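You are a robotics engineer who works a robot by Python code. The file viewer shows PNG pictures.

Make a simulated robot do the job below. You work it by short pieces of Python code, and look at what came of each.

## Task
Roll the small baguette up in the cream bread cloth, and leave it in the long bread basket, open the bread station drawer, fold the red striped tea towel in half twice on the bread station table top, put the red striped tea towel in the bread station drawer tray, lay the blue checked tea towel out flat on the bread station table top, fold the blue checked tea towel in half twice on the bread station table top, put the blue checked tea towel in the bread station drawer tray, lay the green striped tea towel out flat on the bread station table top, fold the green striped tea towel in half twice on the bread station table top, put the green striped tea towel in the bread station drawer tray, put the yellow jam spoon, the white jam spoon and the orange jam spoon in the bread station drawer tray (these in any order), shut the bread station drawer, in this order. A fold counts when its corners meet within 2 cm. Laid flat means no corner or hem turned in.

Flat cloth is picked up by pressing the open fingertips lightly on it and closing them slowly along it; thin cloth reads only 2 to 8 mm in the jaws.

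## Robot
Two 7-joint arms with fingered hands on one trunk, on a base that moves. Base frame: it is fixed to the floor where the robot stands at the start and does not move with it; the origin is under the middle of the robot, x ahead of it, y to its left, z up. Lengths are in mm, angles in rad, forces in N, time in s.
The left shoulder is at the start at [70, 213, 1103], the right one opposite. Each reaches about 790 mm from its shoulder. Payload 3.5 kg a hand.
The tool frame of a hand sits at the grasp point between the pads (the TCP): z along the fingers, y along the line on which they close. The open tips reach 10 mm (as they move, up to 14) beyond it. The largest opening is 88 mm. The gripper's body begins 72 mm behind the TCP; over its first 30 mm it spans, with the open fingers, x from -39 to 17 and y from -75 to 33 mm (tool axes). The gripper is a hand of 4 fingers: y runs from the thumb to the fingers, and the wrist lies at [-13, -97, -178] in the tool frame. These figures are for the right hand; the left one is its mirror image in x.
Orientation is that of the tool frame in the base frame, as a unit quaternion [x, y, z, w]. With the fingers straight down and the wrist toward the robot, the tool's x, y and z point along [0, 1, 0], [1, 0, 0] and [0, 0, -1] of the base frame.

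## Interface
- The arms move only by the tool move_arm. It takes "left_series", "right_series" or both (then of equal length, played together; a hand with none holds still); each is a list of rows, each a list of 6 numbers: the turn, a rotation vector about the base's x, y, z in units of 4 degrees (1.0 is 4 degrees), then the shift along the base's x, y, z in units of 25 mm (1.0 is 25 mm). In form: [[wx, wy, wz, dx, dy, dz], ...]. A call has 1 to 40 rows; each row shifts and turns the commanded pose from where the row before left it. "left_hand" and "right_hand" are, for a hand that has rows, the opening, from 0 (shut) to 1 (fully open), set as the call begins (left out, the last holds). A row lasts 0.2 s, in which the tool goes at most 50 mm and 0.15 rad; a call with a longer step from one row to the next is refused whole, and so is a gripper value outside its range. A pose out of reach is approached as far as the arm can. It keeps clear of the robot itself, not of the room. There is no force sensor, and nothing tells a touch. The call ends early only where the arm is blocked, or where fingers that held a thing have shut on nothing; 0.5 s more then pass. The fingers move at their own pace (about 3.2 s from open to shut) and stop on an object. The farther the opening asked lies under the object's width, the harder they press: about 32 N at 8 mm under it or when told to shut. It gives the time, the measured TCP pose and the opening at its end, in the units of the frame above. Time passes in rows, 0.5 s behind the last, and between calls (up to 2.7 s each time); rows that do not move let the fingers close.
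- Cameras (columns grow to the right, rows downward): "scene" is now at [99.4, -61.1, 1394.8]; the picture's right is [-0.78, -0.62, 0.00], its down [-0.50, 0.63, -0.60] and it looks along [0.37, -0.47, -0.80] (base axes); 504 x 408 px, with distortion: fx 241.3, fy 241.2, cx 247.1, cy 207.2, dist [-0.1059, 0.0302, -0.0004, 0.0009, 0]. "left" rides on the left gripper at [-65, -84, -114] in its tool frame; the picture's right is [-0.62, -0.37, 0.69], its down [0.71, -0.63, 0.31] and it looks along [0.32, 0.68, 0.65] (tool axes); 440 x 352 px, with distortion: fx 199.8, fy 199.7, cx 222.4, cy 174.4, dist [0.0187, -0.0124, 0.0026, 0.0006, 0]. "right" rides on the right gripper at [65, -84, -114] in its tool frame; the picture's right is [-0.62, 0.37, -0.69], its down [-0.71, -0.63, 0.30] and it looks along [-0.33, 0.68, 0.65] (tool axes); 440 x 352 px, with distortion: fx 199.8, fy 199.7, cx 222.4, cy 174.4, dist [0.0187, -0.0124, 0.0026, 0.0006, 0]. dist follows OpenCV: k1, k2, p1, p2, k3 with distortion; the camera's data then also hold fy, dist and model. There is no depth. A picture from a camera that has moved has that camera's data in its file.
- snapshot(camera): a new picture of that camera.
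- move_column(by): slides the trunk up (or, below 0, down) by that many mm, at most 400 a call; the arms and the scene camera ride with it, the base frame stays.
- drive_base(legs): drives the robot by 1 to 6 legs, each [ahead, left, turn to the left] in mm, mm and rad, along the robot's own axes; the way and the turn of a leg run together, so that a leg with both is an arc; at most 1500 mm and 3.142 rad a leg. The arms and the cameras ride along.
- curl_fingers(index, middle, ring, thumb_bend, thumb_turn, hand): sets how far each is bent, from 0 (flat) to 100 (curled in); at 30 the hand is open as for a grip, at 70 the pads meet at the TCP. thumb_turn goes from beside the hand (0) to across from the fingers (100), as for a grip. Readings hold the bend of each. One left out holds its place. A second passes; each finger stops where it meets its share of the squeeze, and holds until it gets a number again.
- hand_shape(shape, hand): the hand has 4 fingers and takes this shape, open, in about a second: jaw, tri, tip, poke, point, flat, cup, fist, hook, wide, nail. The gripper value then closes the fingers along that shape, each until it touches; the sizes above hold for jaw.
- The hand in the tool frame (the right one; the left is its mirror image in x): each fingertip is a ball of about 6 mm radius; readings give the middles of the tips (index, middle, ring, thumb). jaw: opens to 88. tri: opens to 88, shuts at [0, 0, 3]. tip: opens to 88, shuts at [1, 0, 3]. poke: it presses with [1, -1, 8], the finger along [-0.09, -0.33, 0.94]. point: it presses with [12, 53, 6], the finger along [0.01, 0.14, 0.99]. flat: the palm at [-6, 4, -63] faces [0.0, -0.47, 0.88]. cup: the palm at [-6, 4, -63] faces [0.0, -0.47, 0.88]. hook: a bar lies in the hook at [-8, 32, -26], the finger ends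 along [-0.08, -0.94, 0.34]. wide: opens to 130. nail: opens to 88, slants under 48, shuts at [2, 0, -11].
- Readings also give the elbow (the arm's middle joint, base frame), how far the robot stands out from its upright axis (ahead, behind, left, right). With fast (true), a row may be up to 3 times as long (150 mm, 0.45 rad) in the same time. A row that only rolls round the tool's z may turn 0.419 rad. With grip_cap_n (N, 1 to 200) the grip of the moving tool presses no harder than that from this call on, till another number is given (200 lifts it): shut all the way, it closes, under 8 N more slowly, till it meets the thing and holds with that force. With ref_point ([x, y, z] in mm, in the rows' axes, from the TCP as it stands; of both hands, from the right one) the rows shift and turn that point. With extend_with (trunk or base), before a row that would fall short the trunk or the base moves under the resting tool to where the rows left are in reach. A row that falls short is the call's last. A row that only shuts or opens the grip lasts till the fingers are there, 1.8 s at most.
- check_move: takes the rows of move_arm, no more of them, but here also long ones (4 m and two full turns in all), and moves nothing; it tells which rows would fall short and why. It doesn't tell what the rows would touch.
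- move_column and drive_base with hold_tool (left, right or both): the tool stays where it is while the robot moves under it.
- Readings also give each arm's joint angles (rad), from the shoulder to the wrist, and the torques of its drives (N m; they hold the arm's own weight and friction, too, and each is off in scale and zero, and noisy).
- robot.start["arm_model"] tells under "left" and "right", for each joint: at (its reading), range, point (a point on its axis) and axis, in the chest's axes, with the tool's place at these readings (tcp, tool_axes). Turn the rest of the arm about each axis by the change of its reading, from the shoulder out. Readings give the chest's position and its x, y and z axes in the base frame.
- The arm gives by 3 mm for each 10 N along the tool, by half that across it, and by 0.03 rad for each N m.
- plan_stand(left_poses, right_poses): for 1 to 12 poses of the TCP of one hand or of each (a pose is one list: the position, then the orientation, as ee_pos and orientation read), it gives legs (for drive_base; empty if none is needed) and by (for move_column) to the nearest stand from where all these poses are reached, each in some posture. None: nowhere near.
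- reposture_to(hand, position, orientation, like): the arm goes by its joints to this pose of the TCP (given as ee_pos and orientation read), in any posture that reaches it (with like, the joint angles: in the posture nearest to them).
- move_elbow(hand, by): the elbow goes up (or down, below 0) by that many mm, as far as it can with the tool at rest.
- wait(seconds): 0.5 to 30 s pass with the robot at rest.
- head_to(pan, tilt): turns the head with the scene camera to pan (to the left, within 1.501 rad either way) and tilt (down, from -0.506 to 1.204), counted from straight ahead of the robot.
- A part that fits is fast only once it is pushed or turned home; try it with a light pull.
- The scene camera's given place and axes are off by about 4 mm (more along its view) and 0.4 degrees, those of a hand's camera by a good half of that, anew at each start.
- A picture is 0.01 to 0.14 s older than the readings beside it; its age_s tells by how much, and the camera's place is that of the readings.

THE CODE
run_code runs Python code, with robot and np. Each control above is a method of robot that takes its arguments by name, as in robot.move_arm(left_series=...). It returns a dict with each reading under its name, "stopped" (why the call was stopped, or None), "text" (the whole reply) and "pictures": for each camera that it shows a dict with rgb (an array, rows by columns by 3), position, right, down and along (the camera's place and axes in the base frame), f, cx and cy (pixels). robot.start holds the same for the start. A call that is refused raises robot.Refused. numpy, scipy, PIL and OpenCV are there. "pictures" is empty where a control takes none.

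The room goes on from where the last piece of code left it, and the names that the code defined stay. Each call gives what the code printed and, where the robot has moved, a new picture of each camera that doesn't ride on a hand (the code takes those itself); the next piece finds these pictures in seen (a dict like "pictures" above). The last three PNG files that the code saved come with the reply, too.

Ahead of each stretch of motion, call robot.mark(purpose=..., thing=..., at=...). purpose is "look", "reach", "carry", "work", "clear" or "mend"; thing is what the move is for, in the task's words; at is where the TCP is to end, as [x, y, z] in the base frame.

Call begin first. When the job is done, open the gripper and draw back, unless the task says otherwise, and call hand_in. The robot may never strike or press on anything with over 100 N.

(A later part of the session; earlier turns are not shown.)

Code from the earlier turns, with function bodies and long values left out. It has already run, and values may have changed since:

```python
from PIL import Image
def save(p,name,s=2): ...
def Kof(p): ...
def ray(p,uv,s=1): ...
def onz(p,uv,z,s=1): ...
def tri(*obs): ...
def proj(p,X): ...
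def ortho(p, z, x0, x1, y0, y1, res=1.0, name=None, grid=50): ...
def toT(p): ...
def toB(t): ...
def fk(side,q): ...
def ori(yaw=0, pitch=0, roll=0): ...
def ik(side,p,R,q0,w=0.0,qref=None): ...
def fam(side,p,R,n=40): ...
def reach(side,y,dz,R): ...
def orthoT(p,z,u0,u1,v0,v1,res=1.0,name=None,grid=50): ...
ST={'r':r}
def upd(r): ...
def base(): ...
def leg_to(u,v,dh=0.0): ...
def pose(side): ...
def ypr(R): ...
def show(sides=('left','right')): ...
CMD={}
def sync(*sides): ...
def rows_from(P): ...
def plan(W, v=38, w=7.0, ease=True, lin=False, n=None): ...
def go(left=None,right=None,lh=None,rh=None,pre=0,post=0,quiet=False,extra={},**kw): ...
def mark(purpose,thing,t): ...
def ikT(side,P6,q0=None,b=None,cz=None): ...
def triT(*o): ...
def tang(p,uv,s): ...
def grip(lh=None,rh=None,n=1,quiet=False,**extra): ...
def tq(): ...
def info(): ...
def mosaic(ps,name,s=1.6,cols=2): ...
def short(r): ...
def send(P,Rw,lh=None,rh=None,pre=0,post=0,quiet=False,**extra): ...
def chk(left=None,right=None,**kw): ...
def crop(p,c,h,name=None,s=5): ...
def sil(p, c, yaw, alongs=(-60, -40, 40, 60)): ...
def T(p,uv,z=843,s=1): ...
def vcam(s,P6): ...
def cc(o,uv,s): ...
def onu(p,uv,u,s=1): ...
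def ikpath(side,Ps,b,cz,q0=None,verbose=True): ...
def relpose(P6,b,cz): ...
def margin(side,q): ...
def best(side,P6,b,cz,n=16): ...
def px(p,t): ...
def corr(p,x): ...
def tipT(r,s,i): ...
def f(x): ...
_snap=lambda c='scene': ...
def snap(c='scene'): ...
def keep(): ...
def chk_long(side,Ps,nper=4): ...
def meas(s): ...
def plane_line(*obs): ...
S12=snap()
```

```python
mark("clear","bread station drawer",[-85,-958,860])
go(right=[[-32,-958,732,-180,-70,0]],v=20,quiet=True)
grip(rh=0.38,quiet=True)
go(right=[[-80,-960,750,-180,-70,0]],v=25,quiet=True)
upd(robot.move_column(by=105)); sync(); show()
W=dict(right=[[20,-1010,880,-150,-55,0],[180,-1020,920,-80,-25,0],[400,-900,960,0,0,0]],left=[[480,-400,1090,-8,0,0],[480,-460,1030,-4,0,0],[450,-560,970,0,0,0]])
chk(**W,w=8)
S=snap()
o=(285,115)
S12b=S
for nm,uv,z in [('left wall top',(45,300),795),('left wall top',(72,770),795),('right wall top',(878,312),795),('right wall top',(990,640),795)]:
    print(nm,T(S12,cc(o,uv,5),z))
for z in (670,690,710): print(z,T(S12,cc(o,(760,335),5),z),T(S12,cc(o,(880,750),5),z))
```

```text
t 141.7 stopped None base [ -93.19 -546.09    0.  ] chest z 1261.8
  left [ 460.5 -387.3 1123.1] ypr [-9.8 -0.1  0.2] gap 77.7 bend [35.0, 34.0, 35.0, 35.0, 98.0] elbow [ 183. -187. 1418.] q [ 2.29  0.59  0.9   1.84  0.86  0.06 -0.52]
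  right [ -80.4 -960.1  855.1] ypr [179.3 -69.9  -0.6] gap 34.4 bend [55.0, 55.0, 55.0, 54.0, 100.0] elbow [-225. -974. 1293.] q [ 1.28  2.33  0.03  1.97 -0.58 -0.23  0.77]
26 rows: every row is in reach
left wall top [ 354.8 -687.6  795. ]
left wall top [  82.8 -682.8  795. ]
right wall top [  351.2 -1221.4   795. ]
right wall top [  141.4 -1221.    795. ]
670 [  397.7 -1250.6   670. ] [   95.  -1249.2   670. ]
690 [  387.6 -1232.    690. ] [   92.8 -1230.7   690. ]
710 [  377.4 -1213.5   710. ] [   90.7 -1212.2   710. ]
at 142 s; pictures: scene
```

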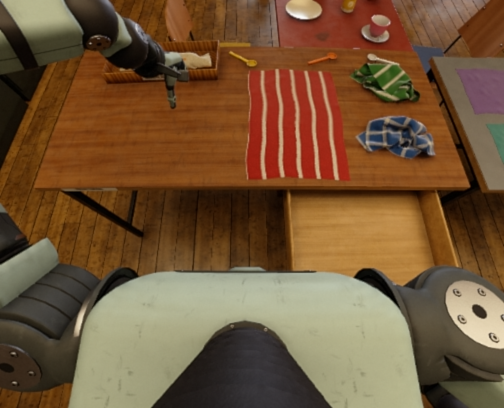

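```python
mark("reach","red striped tea towel",[617,-872,940])
W=dict(right=[[20,-1010,880,-150,-55,0],[180,-1020,920,-80,-25,0],[415,-895,940,0,0,0]],left=[[470,-410,1090,-8,0,0],[460,-480,1020,-4,0,0],[415,-590,940,0,0,0]])
if chk(**W,w=8):
    go(**W,w=8)
    upd(robot.hand_shape(shape='tip',hand='left'));upd(robot.hand_shape(shape='tip',hand='right'))
    upd(robot.drive_base(legs=[leg_to(100,-520)])); sync(); show()
S=snap();L=snap('left');R=snap('right');mosaic([L,R],'m.png',2)
orthoT(S,843,330,950,-950,-500,0.6,'o1.png');
```

```text
26 rows: every row is in reach
t 147.5 stopped None base [ -93.19 -546.09    0.  ] chest z 1261.5
  left [ 414.7 -590.4  940.7] ypr [-0.2  0.2  0.1] gap 77.7 bend [35.0, 34.0, 35.0, 35.0, 98.0] elbow [ 263. -396. 1312.] q [ 1.8  -0.13  0.96  1.57  1.02  0.42  0.14]
  right [ 415.6 -894.7  939.4] ypr [ 0.4 -0.1 -0.1] gap 34.4 bend [55.0, 55.0, 55.0, 54.0, 100.0] elbow [   82. -1029.  1201.] q [ 0.95  1.24  2.03  1.82  0.85  0.49 -1.28]
   err left [-0.3 -0.4  0.7 -0.2  0.2  0.1]
   err right [ 0.6  0.3 -0.6  0.4 -0.1 -0.1]
t 151.1 stopped None base [ 103.08 -520.73   -0.01] chest z 1261.4
  left [ 614.1 -564.4  939.8] ypr [-0.2  0.2  0.1] gap 88.0 bend [30.0, 93.0, 95.0, 30.0, 97.0] elbow [ 460. -370. 1313.] q [ 1.8  -0.13  0.97  1.58  1.03  0.42  0.15]
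  right [ 614.5 -868.9  938.4] ypr [ 0.3 -0.2 -0.1] gap 83.2 bend [30.0, 93.0, 95.0, 34.0, 98.0] elbow [  278. -1005.  1202.] q [ 0.95  1.24  2.03  1.84  0.85  0.49 -1.27]
at 151 s; pictures: scene, m.png, o1.png
```

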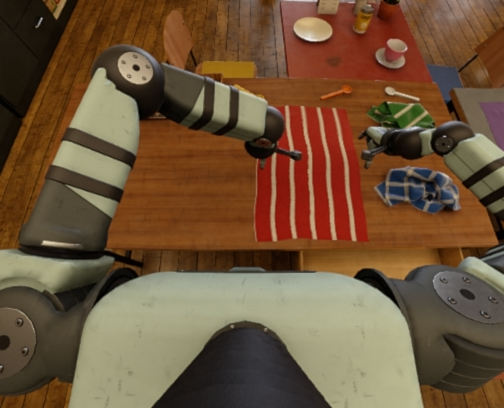

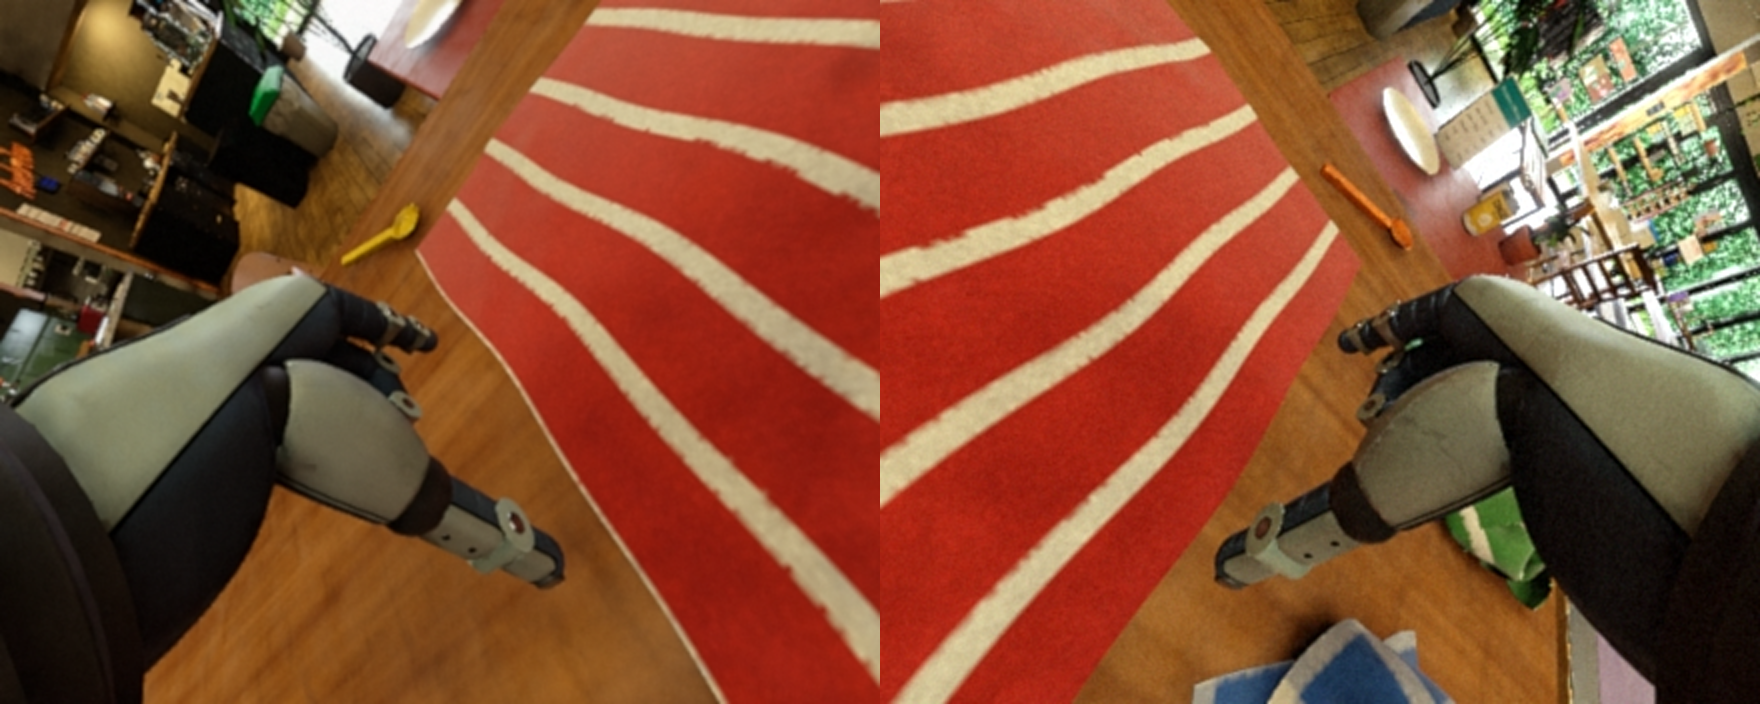

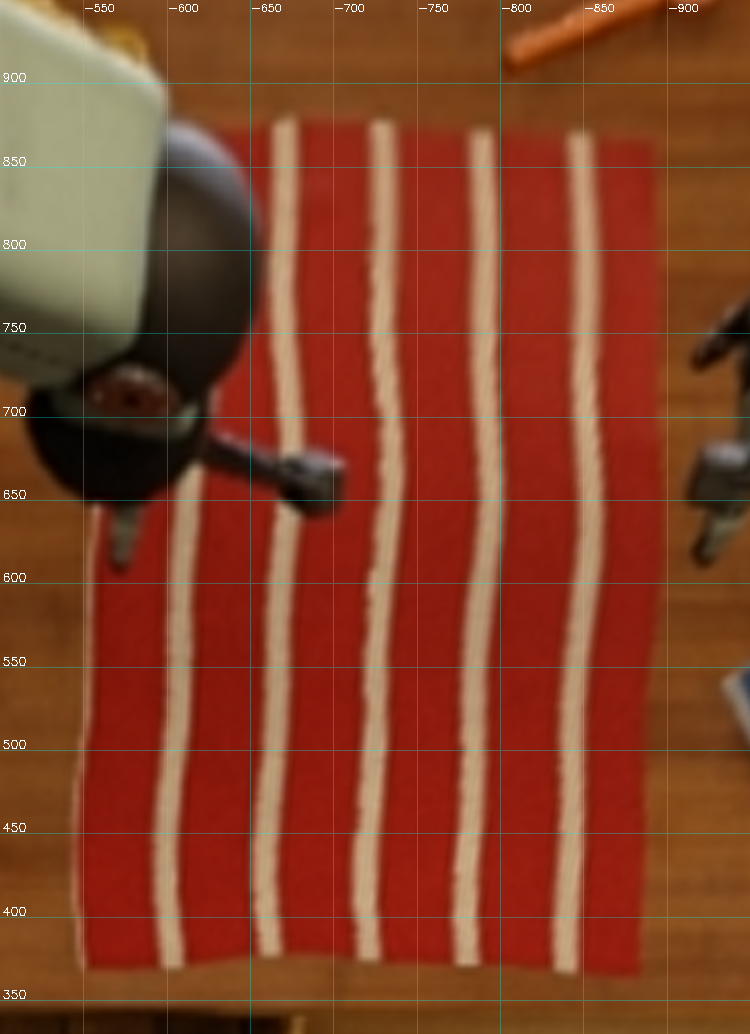

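```python
print(T(L,(416,250),843,2),T(R,(480,266),843,2))
a=orthoT(L,843,520,920,-750,-500,0.5);b=orthoT(R,843,520,920,-950,-700,0.5);Image.fromarray(np.hstack([a,b])).save('o1.png')
```

```text
[ 878.8 -553.2  843. ] [ 861.9 -892.8  843. ]
at 151 s; pictures: o1.png
```

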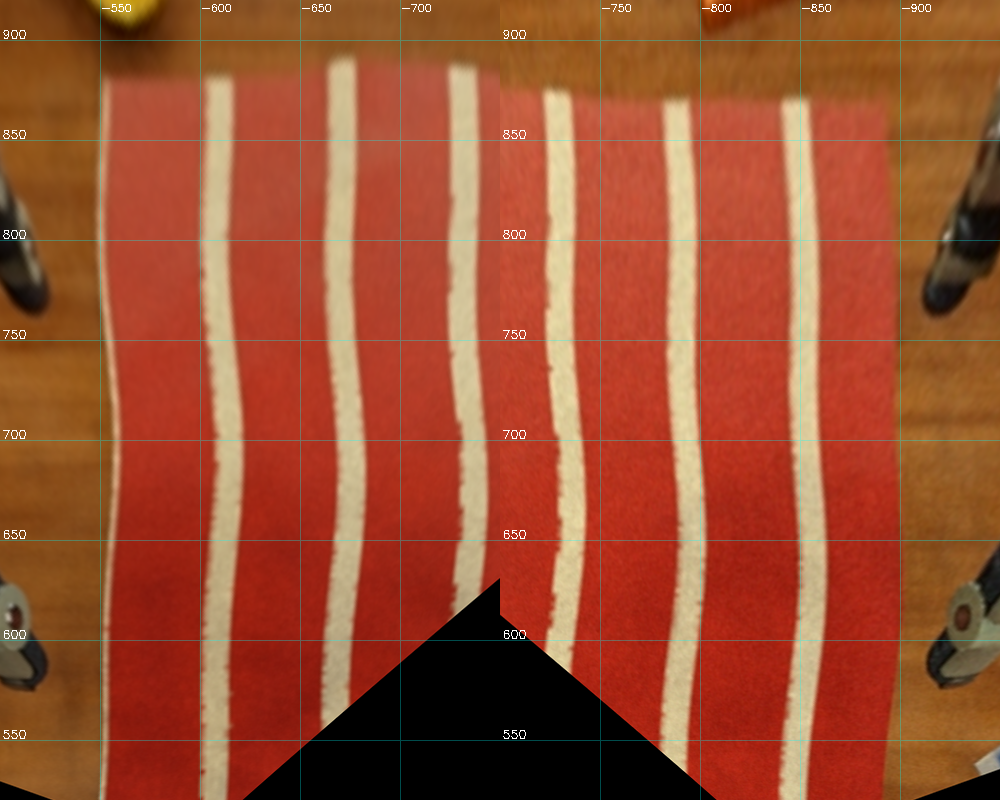

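```python
mark("reach","red striped tea towel",[620,-567,849])
go(left=[[620,-567,875,0,0,0],[620,-567,849.5,0,0,0]],right=[[615,-884,875,0,0,0],[615,-884,848.5,0,0,0]],lh=0.38,rh=0.38,v=14)
mark("work","red striped tea towel",[620,-567,1120])
grip(lh=0,rh=0,grip_cap_n=25)
L7=snap('left');R7=snap('right')
go(left=[[620,-567,900,0,0,0]],right=[[615,-884,900,0,0,0]],v=20)
L8=snap('left');R8=snap('right')
mosaic([L7,R7,L8,R8],'m.png')
```

```text
t 153.1 stopped None base [ 103.08 -520.73   -0.01] chest z 1261.7
  left [ 618.3 -567.7  852.8] ypr [-0.2  0.4 -0. ] gap 33.0 bend [57.0, 93.0, 95.0, 54.0, 100.0] elbow [ 459. -390. 1246.] q [ 1.59 -0.21  0.81  1.34  0.85  0.48  0.05]
  right [ 613.1 -884.1  850.8] ypr [ 0.3 -0.   0. ] gap 32.5 bend [55.0, 93.0, 95.0, 55.0, 100.0] elbow [ 283. -994. 1172.] q [ 0.82  1.17  1.88  1.63  0.51  0.44 -1.48]
   err left [-1.7 -0.7  3.3 -0.2  0.4 -0. ]
   err right [-1.9 -0.1  2.3  0.3 -0.   0. ]
t 155.6 stopped None base [ 103.08 -520.73   -0.01] chest z 1261.6
  left [ 618.2 -568.   853.7] ypr [-0.2  0.4 -0. ] gap 0.0 bend [69.0, 98.0, 100.0, 70.0, 100.0] elbow [ 459. -390. 1247.] q [ 1.59 -0.21  0.81  1.34  0.85  0.48  0.05]
  right [ 613.6 -883.5  851.7] ypr [0.  0.4 0.1] gap 0.0 bend [71.0, 97.0, 98.0, 70.0, 100.0] elbow [ 283. -994. 1172.] q [ 0.82  1.17  1.88  1.63  0.5   0.44 -1.47]
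   tips [[-1.4, 2.2, 2.9], [6.5, -3.1, -45.3], [21.6, -6.8, -52.2], [0.8, -7.9, 3.5]] err [-1.8 -1.   4.2 -0.2  0.4 -0. ]
   tips [[1.8, 0.9, 2.4], [-7.7, -3.0, -43.8], [-21.1, -5.6, -50.0], [0.2, -7.9, 3.4]] err [-1.4  0.5  3.2  0.   0.4  0.1]
t 157.0 stopped None base [ 103.08 -520.73   -0.01] chest z 1261.5
  left [ 618.5 -567.3  901.1] ypr [-0.2  0.4  0.1] gap 0.0 bend [69.0, 100.0, 100.0, 70.0, 100.0] elbow [ 461. -382. 1285.] q [ 1.71 -0.18  0.88  1.47  0.93  0.44  0.1 ]
  right [ 613.2 -884.3  901.1] ypr [0.1 0.1 0.1] gap 0.0 bend [70.0, 100.0, 100.0, 70.0, 100.0] elbow [  276. -1004.  1193.] q [ 0.89  1.24  1.95  1.74  0.68  0.46 -1.38]
   err left [-1.5 -0.3  1.1 -0.2  0.4  0.1]
   err right [-1.8 -0.3  1.1  0.1  0.1  0.1]
at 157 s; pictures: scene, m.png
```

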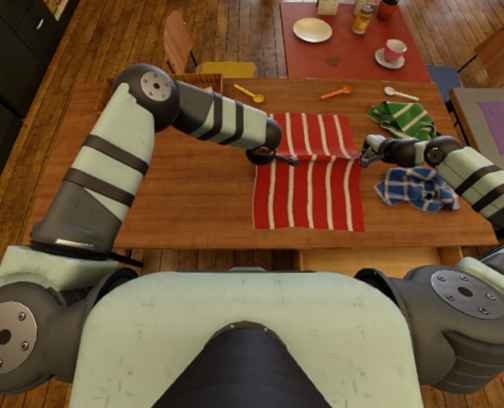

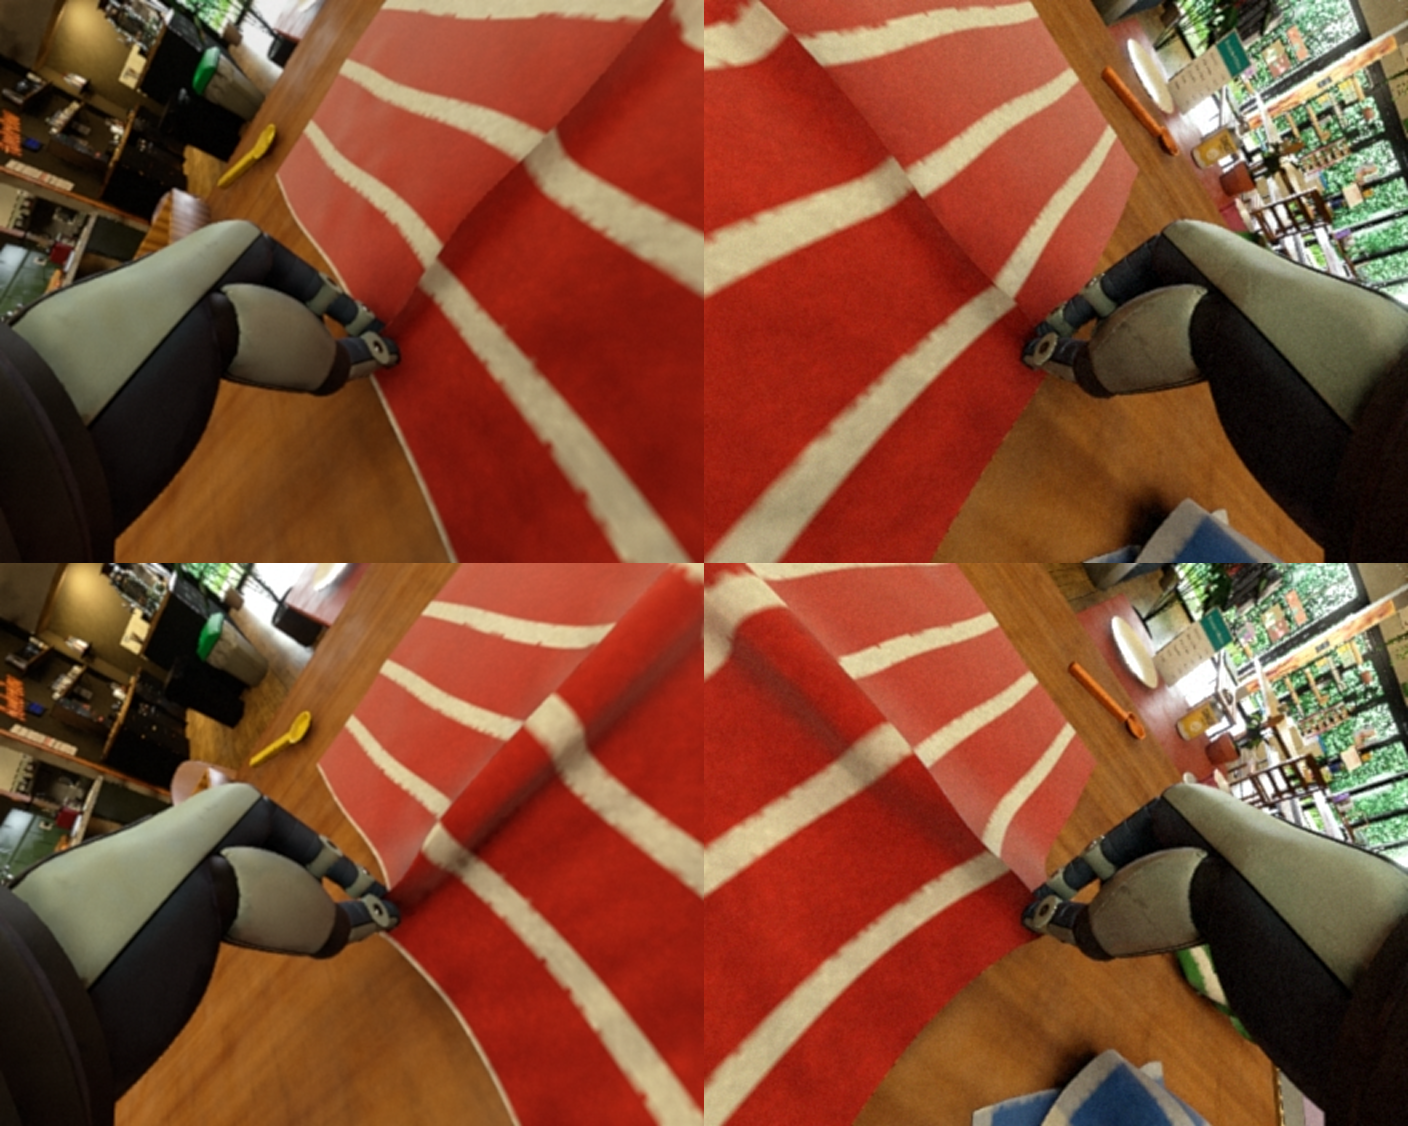

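```python
S=snap(); a=orthoT(S,843,330,950,-950,-500,0.6)
W=dict(left=[[605,-530,1020,0,0,0],[600,-470,1125,0,0,0]],right=[[600,-847,1020,0,0,0],[600,-787,1125,0,0,0]])
W=dict(left=[[620,-567,1020,0,0,0],[615,-550,1120,0,0,0]],right=[[615,-884,1020,0,0,0],[615,-867,1120,0,0,0]])
if chk(**W,v=28): go(**W,v=28)
S=snap();L=snap('left');R=snap('right');mosaic([L,R],'m.png',2)
Image.fromarray(a).save('o1.png'); crop(S,(320,140),100,'c.png',5);
```

```text
9 rows: every row is in reach
t 159.9 stopped None base [ 103.08 -520.73   -0.01] chest z 1261.3
  left [ 613.3 -549.5 1121.3] ypr [-0.1 -0.2 -0. ] gap 0.0 bend [69.0, 100.0, 100.0, 70.0, 100.0] elbow [ 423. -326. 1422.] q [2.18 0.03 1.21 1.69 1.22 0.08 0.09]
  right [ 612.7 -866.8 1121.9] ypr [-0.2  0.1  0.2] gap 0.0 bend [70.0, 100.0, 100.0, 70.0, 100.0] elbow [  300. -1001.  1283.] q [ 1.68  1.22  1.85  1.88  1.4   0.24 -0.96]
   err left [-1.7  0.5  1.3 -0.1 -0.2 -0. ]
   err right [-2.3  0.2  1.9 -0.2  0.1  0.2]
at 160 s; pictures: scene, m.png, o1.png, c.png
```

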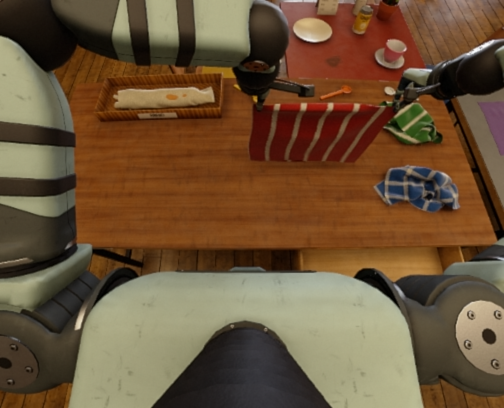

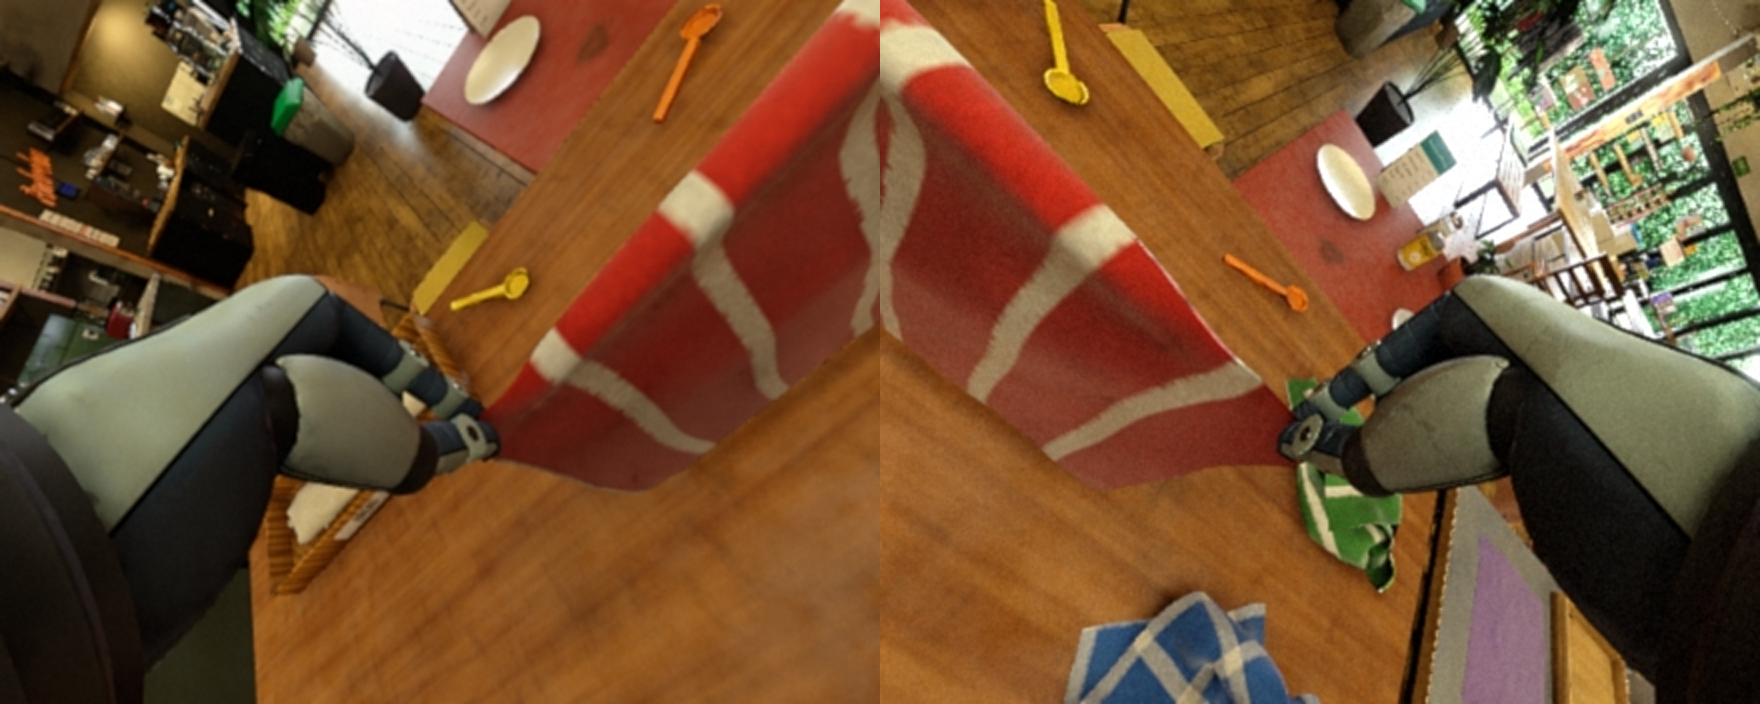

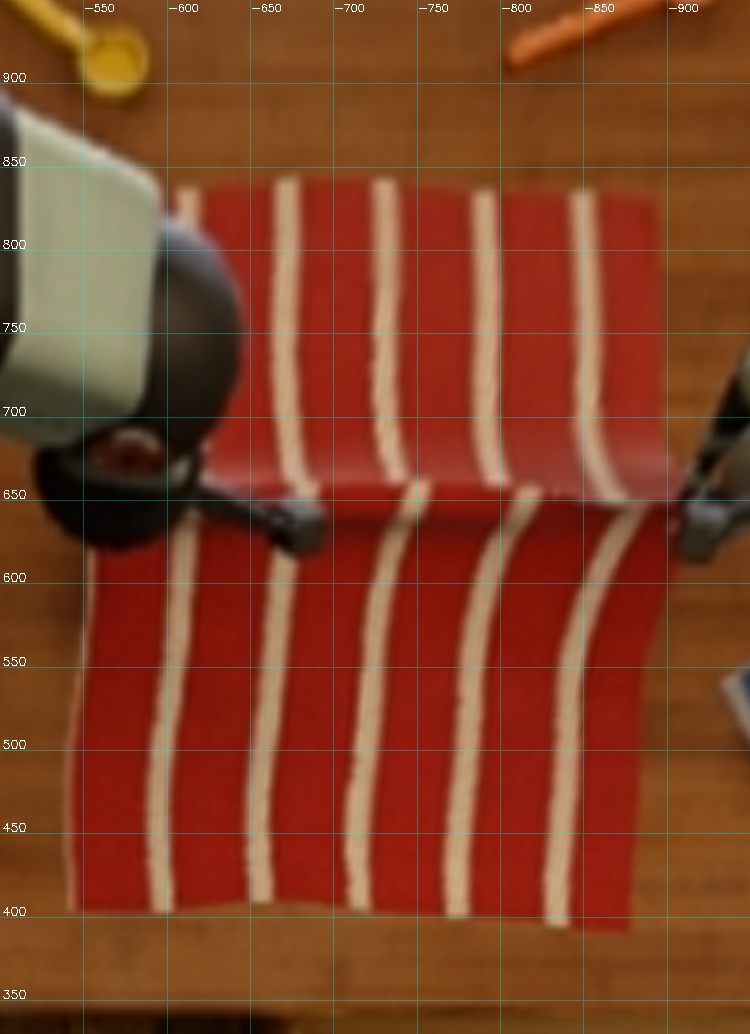

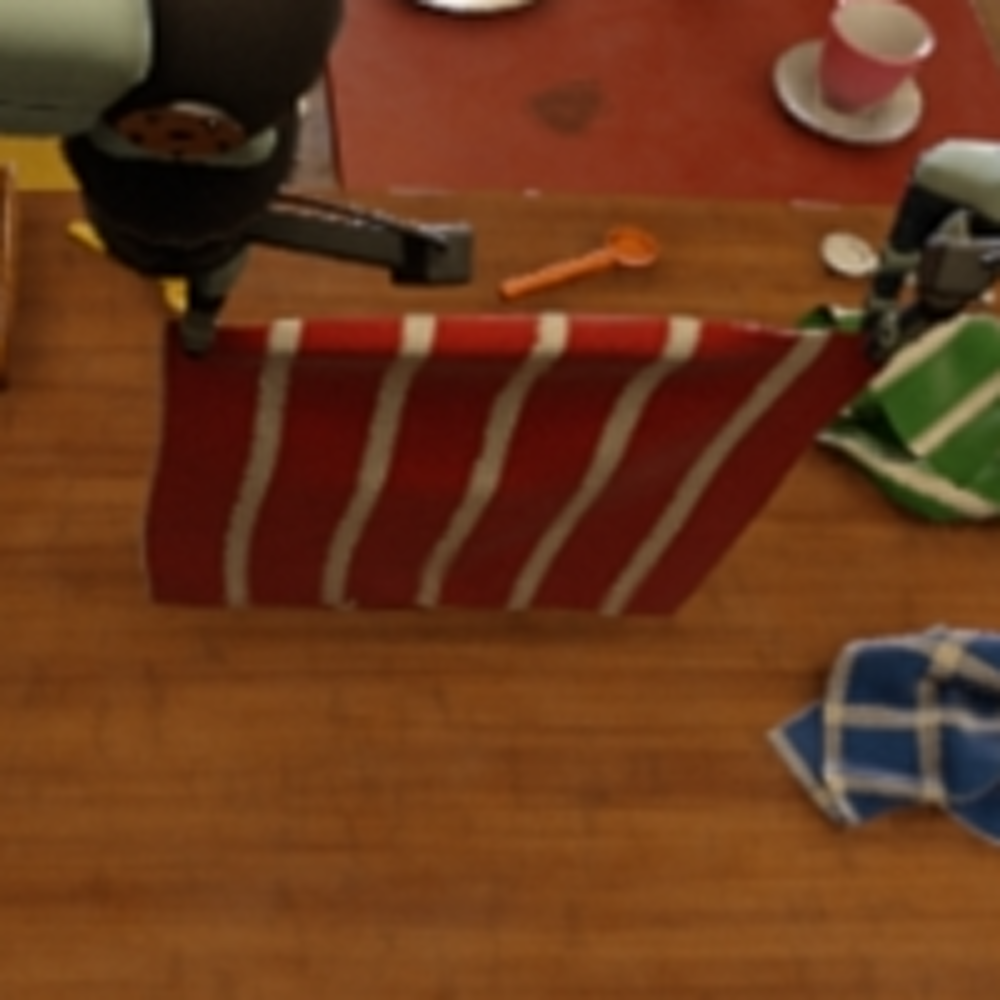

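```python
def pair(path,vl,vr,yl=0,yr=0,du=0):
    return dict(left=[[u+du,vl,z,yl,p,0] for u,z,p in path],right=[[u,vr,z,yr,p,0] for u,z,p in path])
W1=pair([(735,1112,0)],-471,-788)
W2=pair([(718,1086,0),(595,978,5),(490,890,15),(455,868,20)],-471,-788)
ok=chk(left=W1['left']+W2['left'],right=W1['right']+W2['right'],v=25)
```

```text
22 rows: left hand would fall short: row 20, 21, 22 (row 20: joint 2, 5 at its end (1 is at the shoulder); short by 18.0 mm and 0.035 rad; another posture of the arm reaches the last pose; with extend_with the robot looks for a place from which the rows are in reach)
at 160 s; pictures: scene
```

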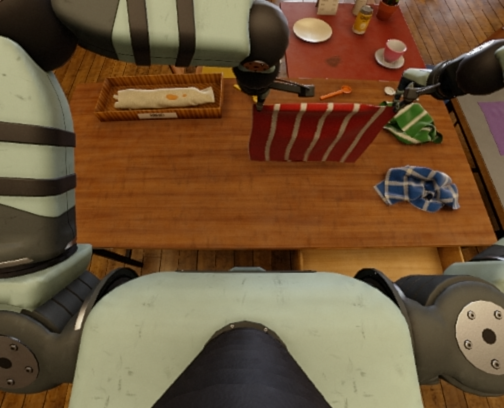

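```python
W1=pair([(745,1112,0)],-380,-697)
W2=pair([(728,1086,0),(605,978,4),(500,890,12),(466,868,16)],-380,-697)
ok=chk(left=W1['left']+W2['left'],right=W1['right']+W2['right'],v=25)
if ok:
    mark("work","red striped tea towel",W2['left'][-1])
    go(**W1,v=25,quiet=True)
    go(**W2,v=22)
    S=snap();L=snap('left');R=snap('right');mosaic([L,R],'m.png',2)
    orthoT(S,845,380,800,-780,-300,0.5,'o1.png');
```

```text
25 rows: every row is in reach
t 169.6 stopped None base [ 103.08 -520.73   -0.01] chest z 1262.4
  left [ 464.3 -378.9  869.5] ypr [ 0.  16.2 -0.2] gap 0.0 bend [69.0, 100.0, 100.0, 70.0, 100.0] elbow [ 384. -148. 1127.] q [ 1.03  0.66  1.25  2.26  1.27  1.67 -0.04]
  right [ 463.3 -695.8  868.9] ypr [ 0.4 16.   0. ] gap 0.0 bend [71.0, 100.0, 100.0, 70.0, 100.0] elbow [ 470. -715. 1261.] q [ 1.66 -0.07 -0.06  2.31 -0.45  1.58 -0.36]
   err left [-1.7  1.1  1.5  0.   0.2 -0.2]
   err right [-2.7  1.2  0.9  0.4 -0.   0. ]
at 170 s; pictures: scene, m.png, o1.png
```

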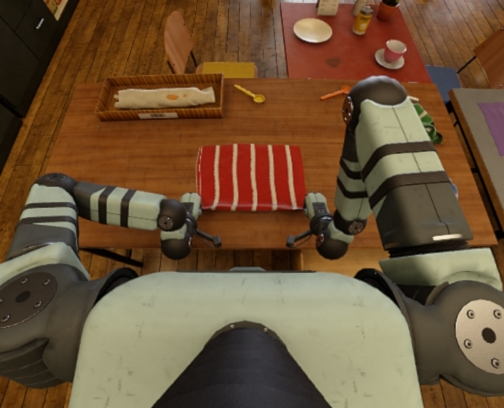

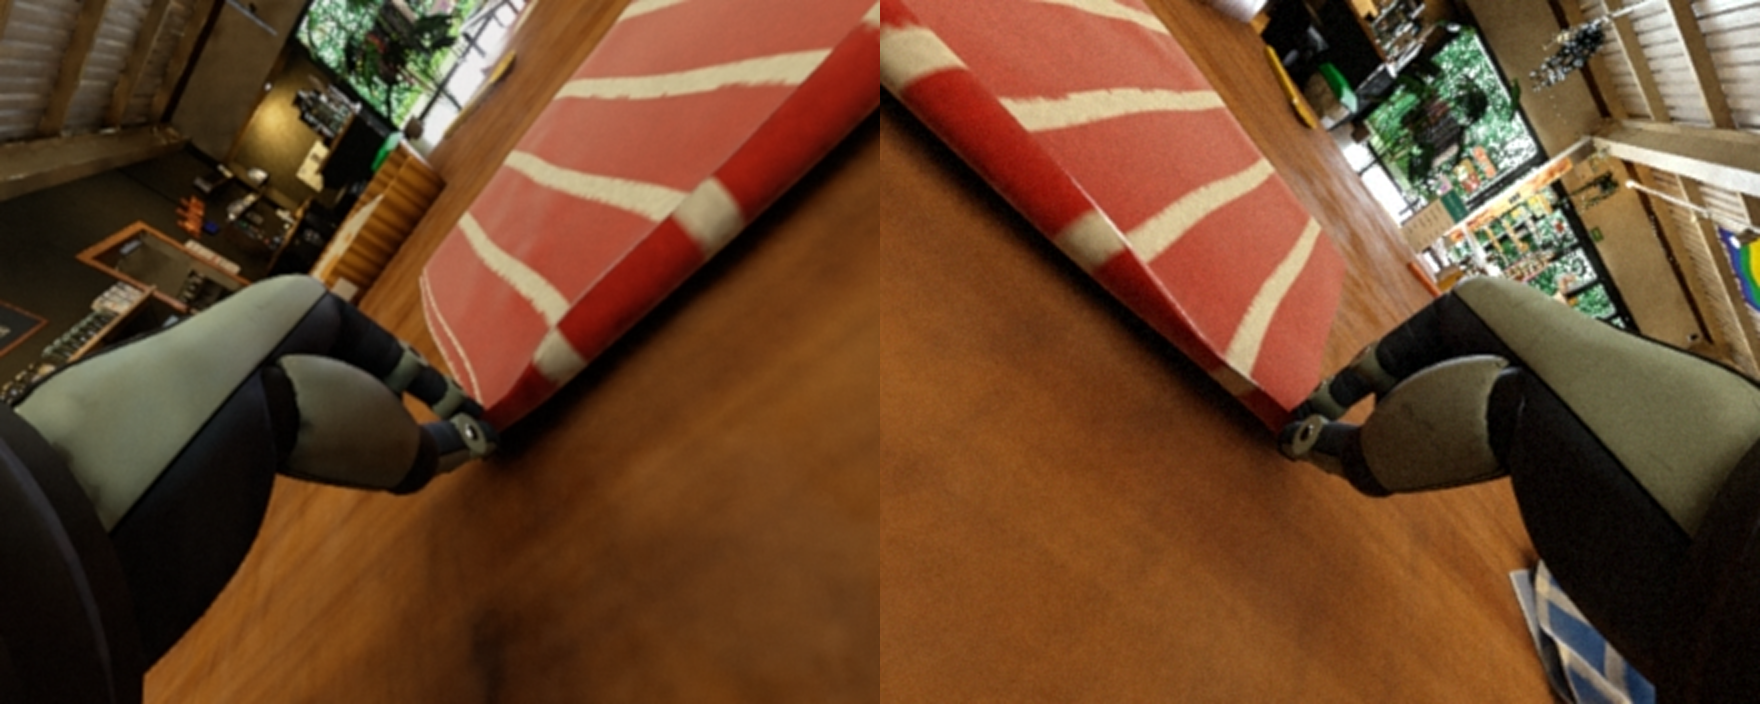

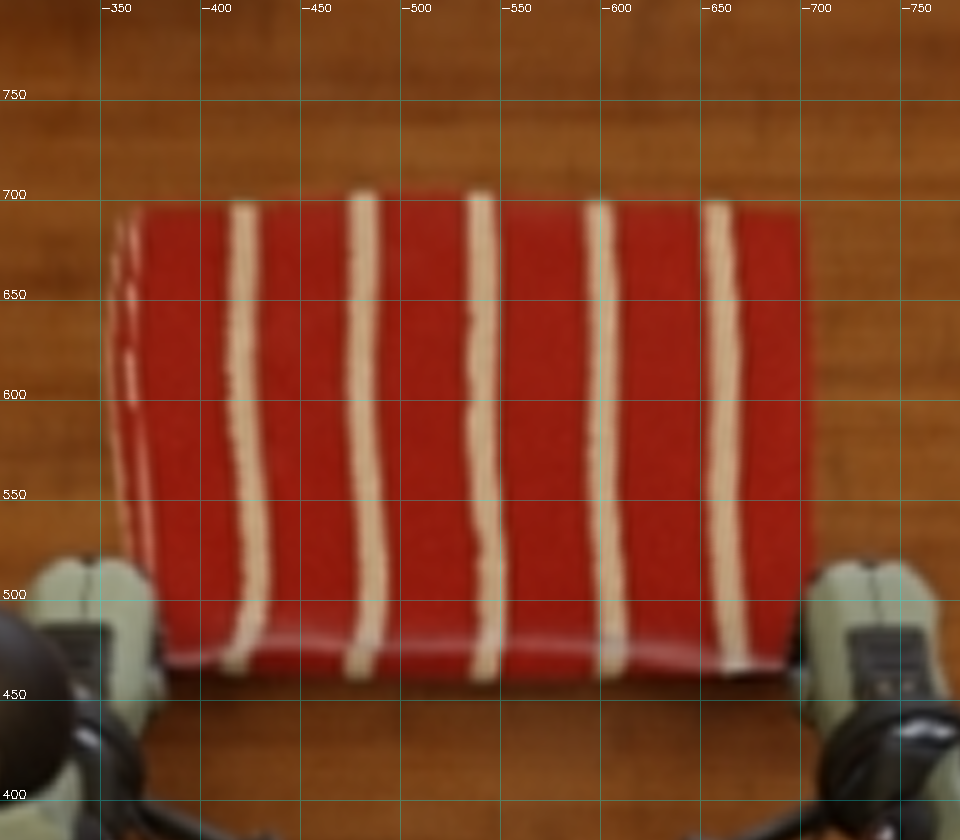

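```python
mark("clear","red striped tea towel",[500,-400,950])
grip(lh=0.38,rh=0.38,quiet=True)
W=dict(left=[[468,-372,895,0,12,0],[520,-360,950,-30,0,0]],right=[[468,-705,895,0,12,0],[560,-720,950,30,0,0]])
if chk(**W,v=28): go(**W,v=28)
S=snap();L=snap('left');R=snap('right');mosaic([L,R],'m.png',2)
orthoT(S,845,380,800,-780,-300,0.5,'o1.png');
```

```text
9 rows: left hand would fall short: row 5, 6, 7, 8, 9 (row 5: the arm can't take that pose from this posture; short by 11.0 mm and 0.07 rad; another posture of the arm reaches the last pose; with extend_with the robot looks for a place from which the rows are in reach)
at 171 s; pictures: scene, m.png, o1.png
```

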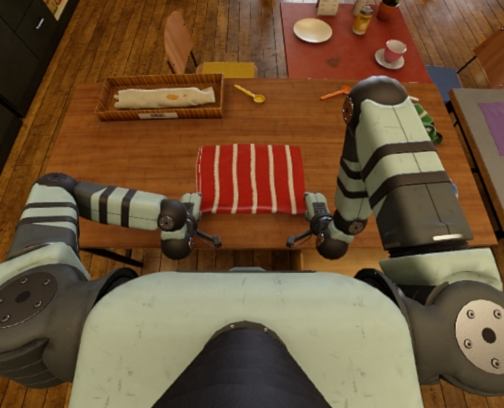

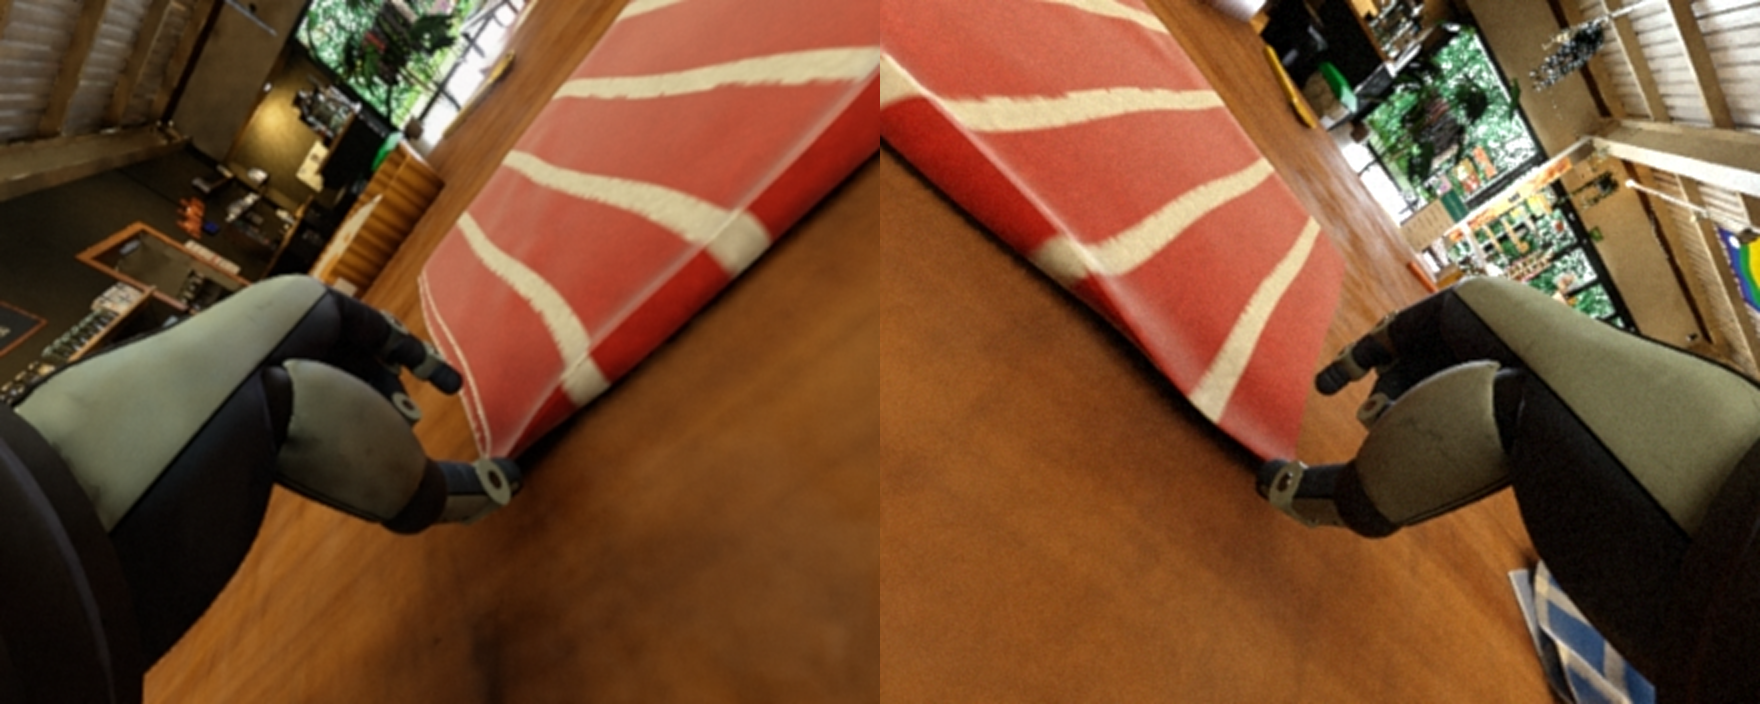

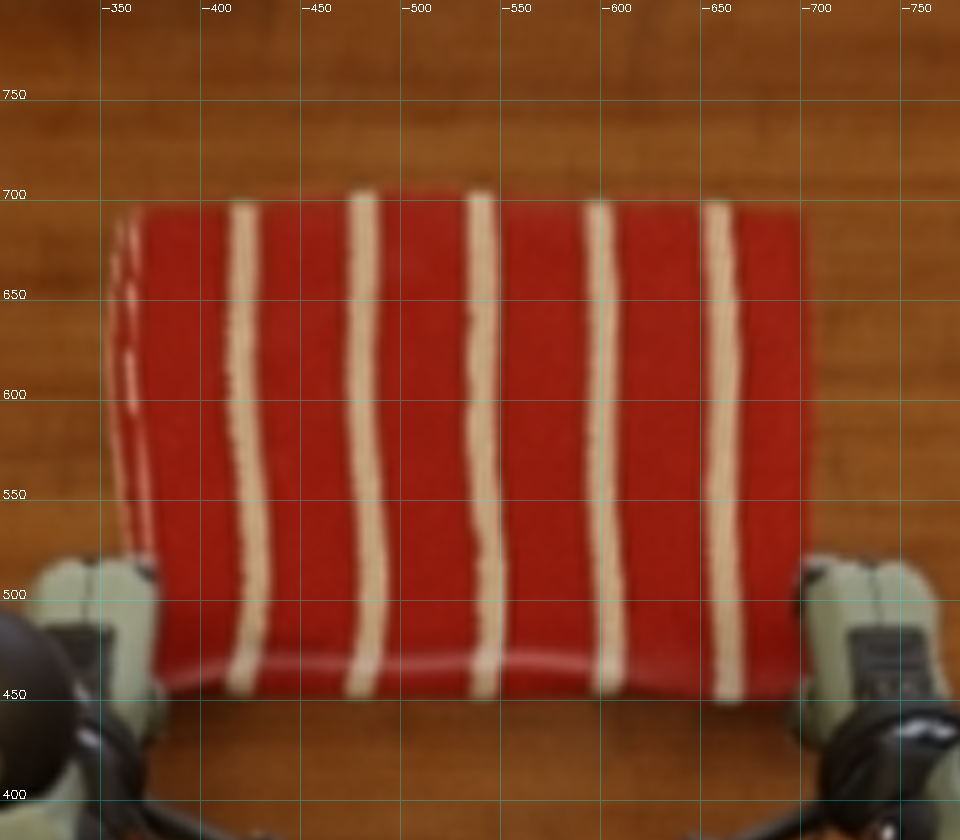

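```python
W=dict(left=[[480,-372,897,0,10,0],[580,-400,965,-10,0,0],[660,-470,1010,-60,0,0]],right=[[480,-705,897,0,10,0],[520,-700,965,15,0,0],[490,-620,1010,65,0,0]])
chk(**W,v=30)
print(ikT('left',[689,-531,849,-90,0,0],cz=1182),ikT('right',[473,-540,849,90,0,0],cz=1182))
```

```text
15 rows: left hand would fall short: row 5, 6, 7, 8, 9, 10, 11, 12, 13, 14, 15 (row 5: joint 3, 7 at its end (1 is at the shoulder); short by 10.0 mm and 0.035 rad; another posture of the arm reaches the last pose; with extend_with the robot looks for a place from which the rows are in reach)
(array([ 1.63,  0.01,  0.54,  0.83, -0.14, -0.78, -1.44]), np.float64(0.00873044245706549)) (array([ 2.09, -0.38, -0.12,  1.97, -0.91,  0.1 , -1.28]), np.float64(0.0020377034458345976))
at 171 s; pictures: scene
```

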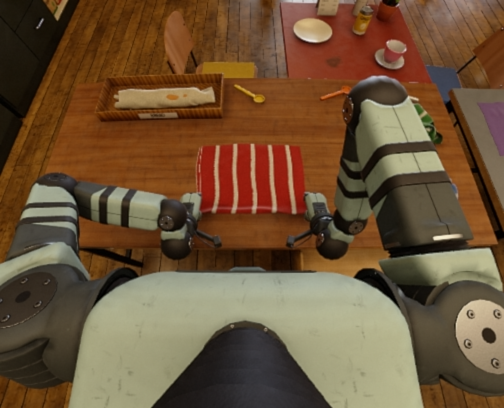

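```python
for Wl in ([[480,-372,885,0,10,0],[580,-372,900,0,0,0],[640,-400,950,-10,0,0],[670,-480,1000,-65,0,0]],
           [[475,-360,885,0,12,0],[540,-330,905,0,10,0],[640,-380,950,-5,5,0],[670,-480,1000,-65,0,0]],
           [[475,-372,885,5,14,0],[560,-372,915,10,12,0],[660,-400,960,0,5,0],[670,-480,1000,-65,0,0]]):
    chk(left=Wl,v=30)
```

```text
17 rows: every row is in reach
21 rows: every row is in reach
21 rows: every row is in reach
at 171 s; pictures: scene
```

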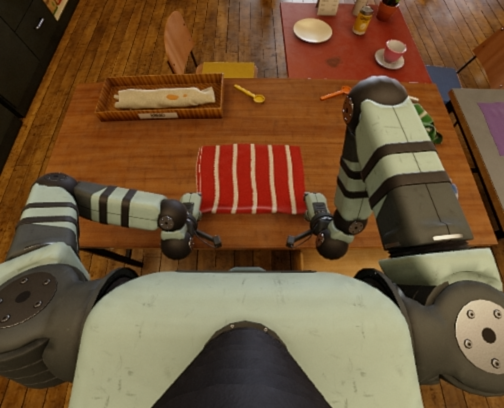

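```python
mark("reach","red striped tea towel",[688,-531,895])
W=dict(left=[[480,-372,887,0,10,0],[580,-372,905,0,0,0],[640,-410,950,-20,0,0],[675,-525,975,-85,0,0]],right=[[480,-705,890,0,10,0],[510,-700,930,15,0,0],[500,-650,965,45,0,0],[474,-542,975,90,0,0]])
if chk(**W,v=32,w=7.5):
    go(**W,v=32,w=7.5)
    upd(robot.move_column(by=-80)); sync(); show()
    S=snap();L=snap('left');R=snap('right');mosaic([L,R],'m.png',2)
    a=orthoT(L,845,420,740,-740,-320,0.6);b=orthoT(R,845,420,740,-740,-320,0.6);c=orthoT(S,845,420,740,-740,-320,0.6);Image.fromarray(np.vstack([np.hstack([a,b]),np.hstack([c,c*0])])).save('o1.png')
```

```text
19 rows: every row is in reach
t 176.8 stopped None base [ 103.08 -520.73   -0.01] chest z 1260.6
  left [ 672.9 -525.3  976.2] ypr [-85.    0.1   0.1] gap 34.4 bend [54.0, 93.0, 95.0, 54.0, 100.0] elbow [ 468. -268. 1251.] q [ 1.55  0.24  1.4   1.03  0.86 -0.45 -2.1 ]
  right [ 471.8 -542.1  976.1] ypr [89.8  0.2  0.2] gap 35.5 bend [54.0, 93.0, 95.0, 54.0, 100.0] elbow [ 428. -883. 1297.] q [ 1.76  0.62  1.1   2.11  0.54 -0.04 -1.69]
   err left [-2.1 -0.3  1.2 -0.   0.1  0.1]
   err right [-2.2 -0.1  1.1 -0.2  0.2  0.2]
t 178.4 stopped None base [ 103.08 -520.73   -0.01] chest z 1181.3
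  left [ 673.4 -524.5  897. ] ypr [-85.    0.1   0. ] gap 34.4 bend [54.0, 93.0, 95.0, 54.0, 100.0] elbow [ 468. -268. 1170.] q [ 1.55  0.23  1.42  1.01  0.88 -0.45 -2.12]
  right [ 471.3 -542.3  896.7] ypr [89.8  0.2  0.1] gap 35.5 bend [54.0, 93.0, 95.0, 54.0, 100.0] elbow [ 427. -884. 1219.] q [ 1.77  0.62  1.1   2.11  0.54 -0.04 -1.69]
at 178 s; pictures: scene, m.png, o1.png
```

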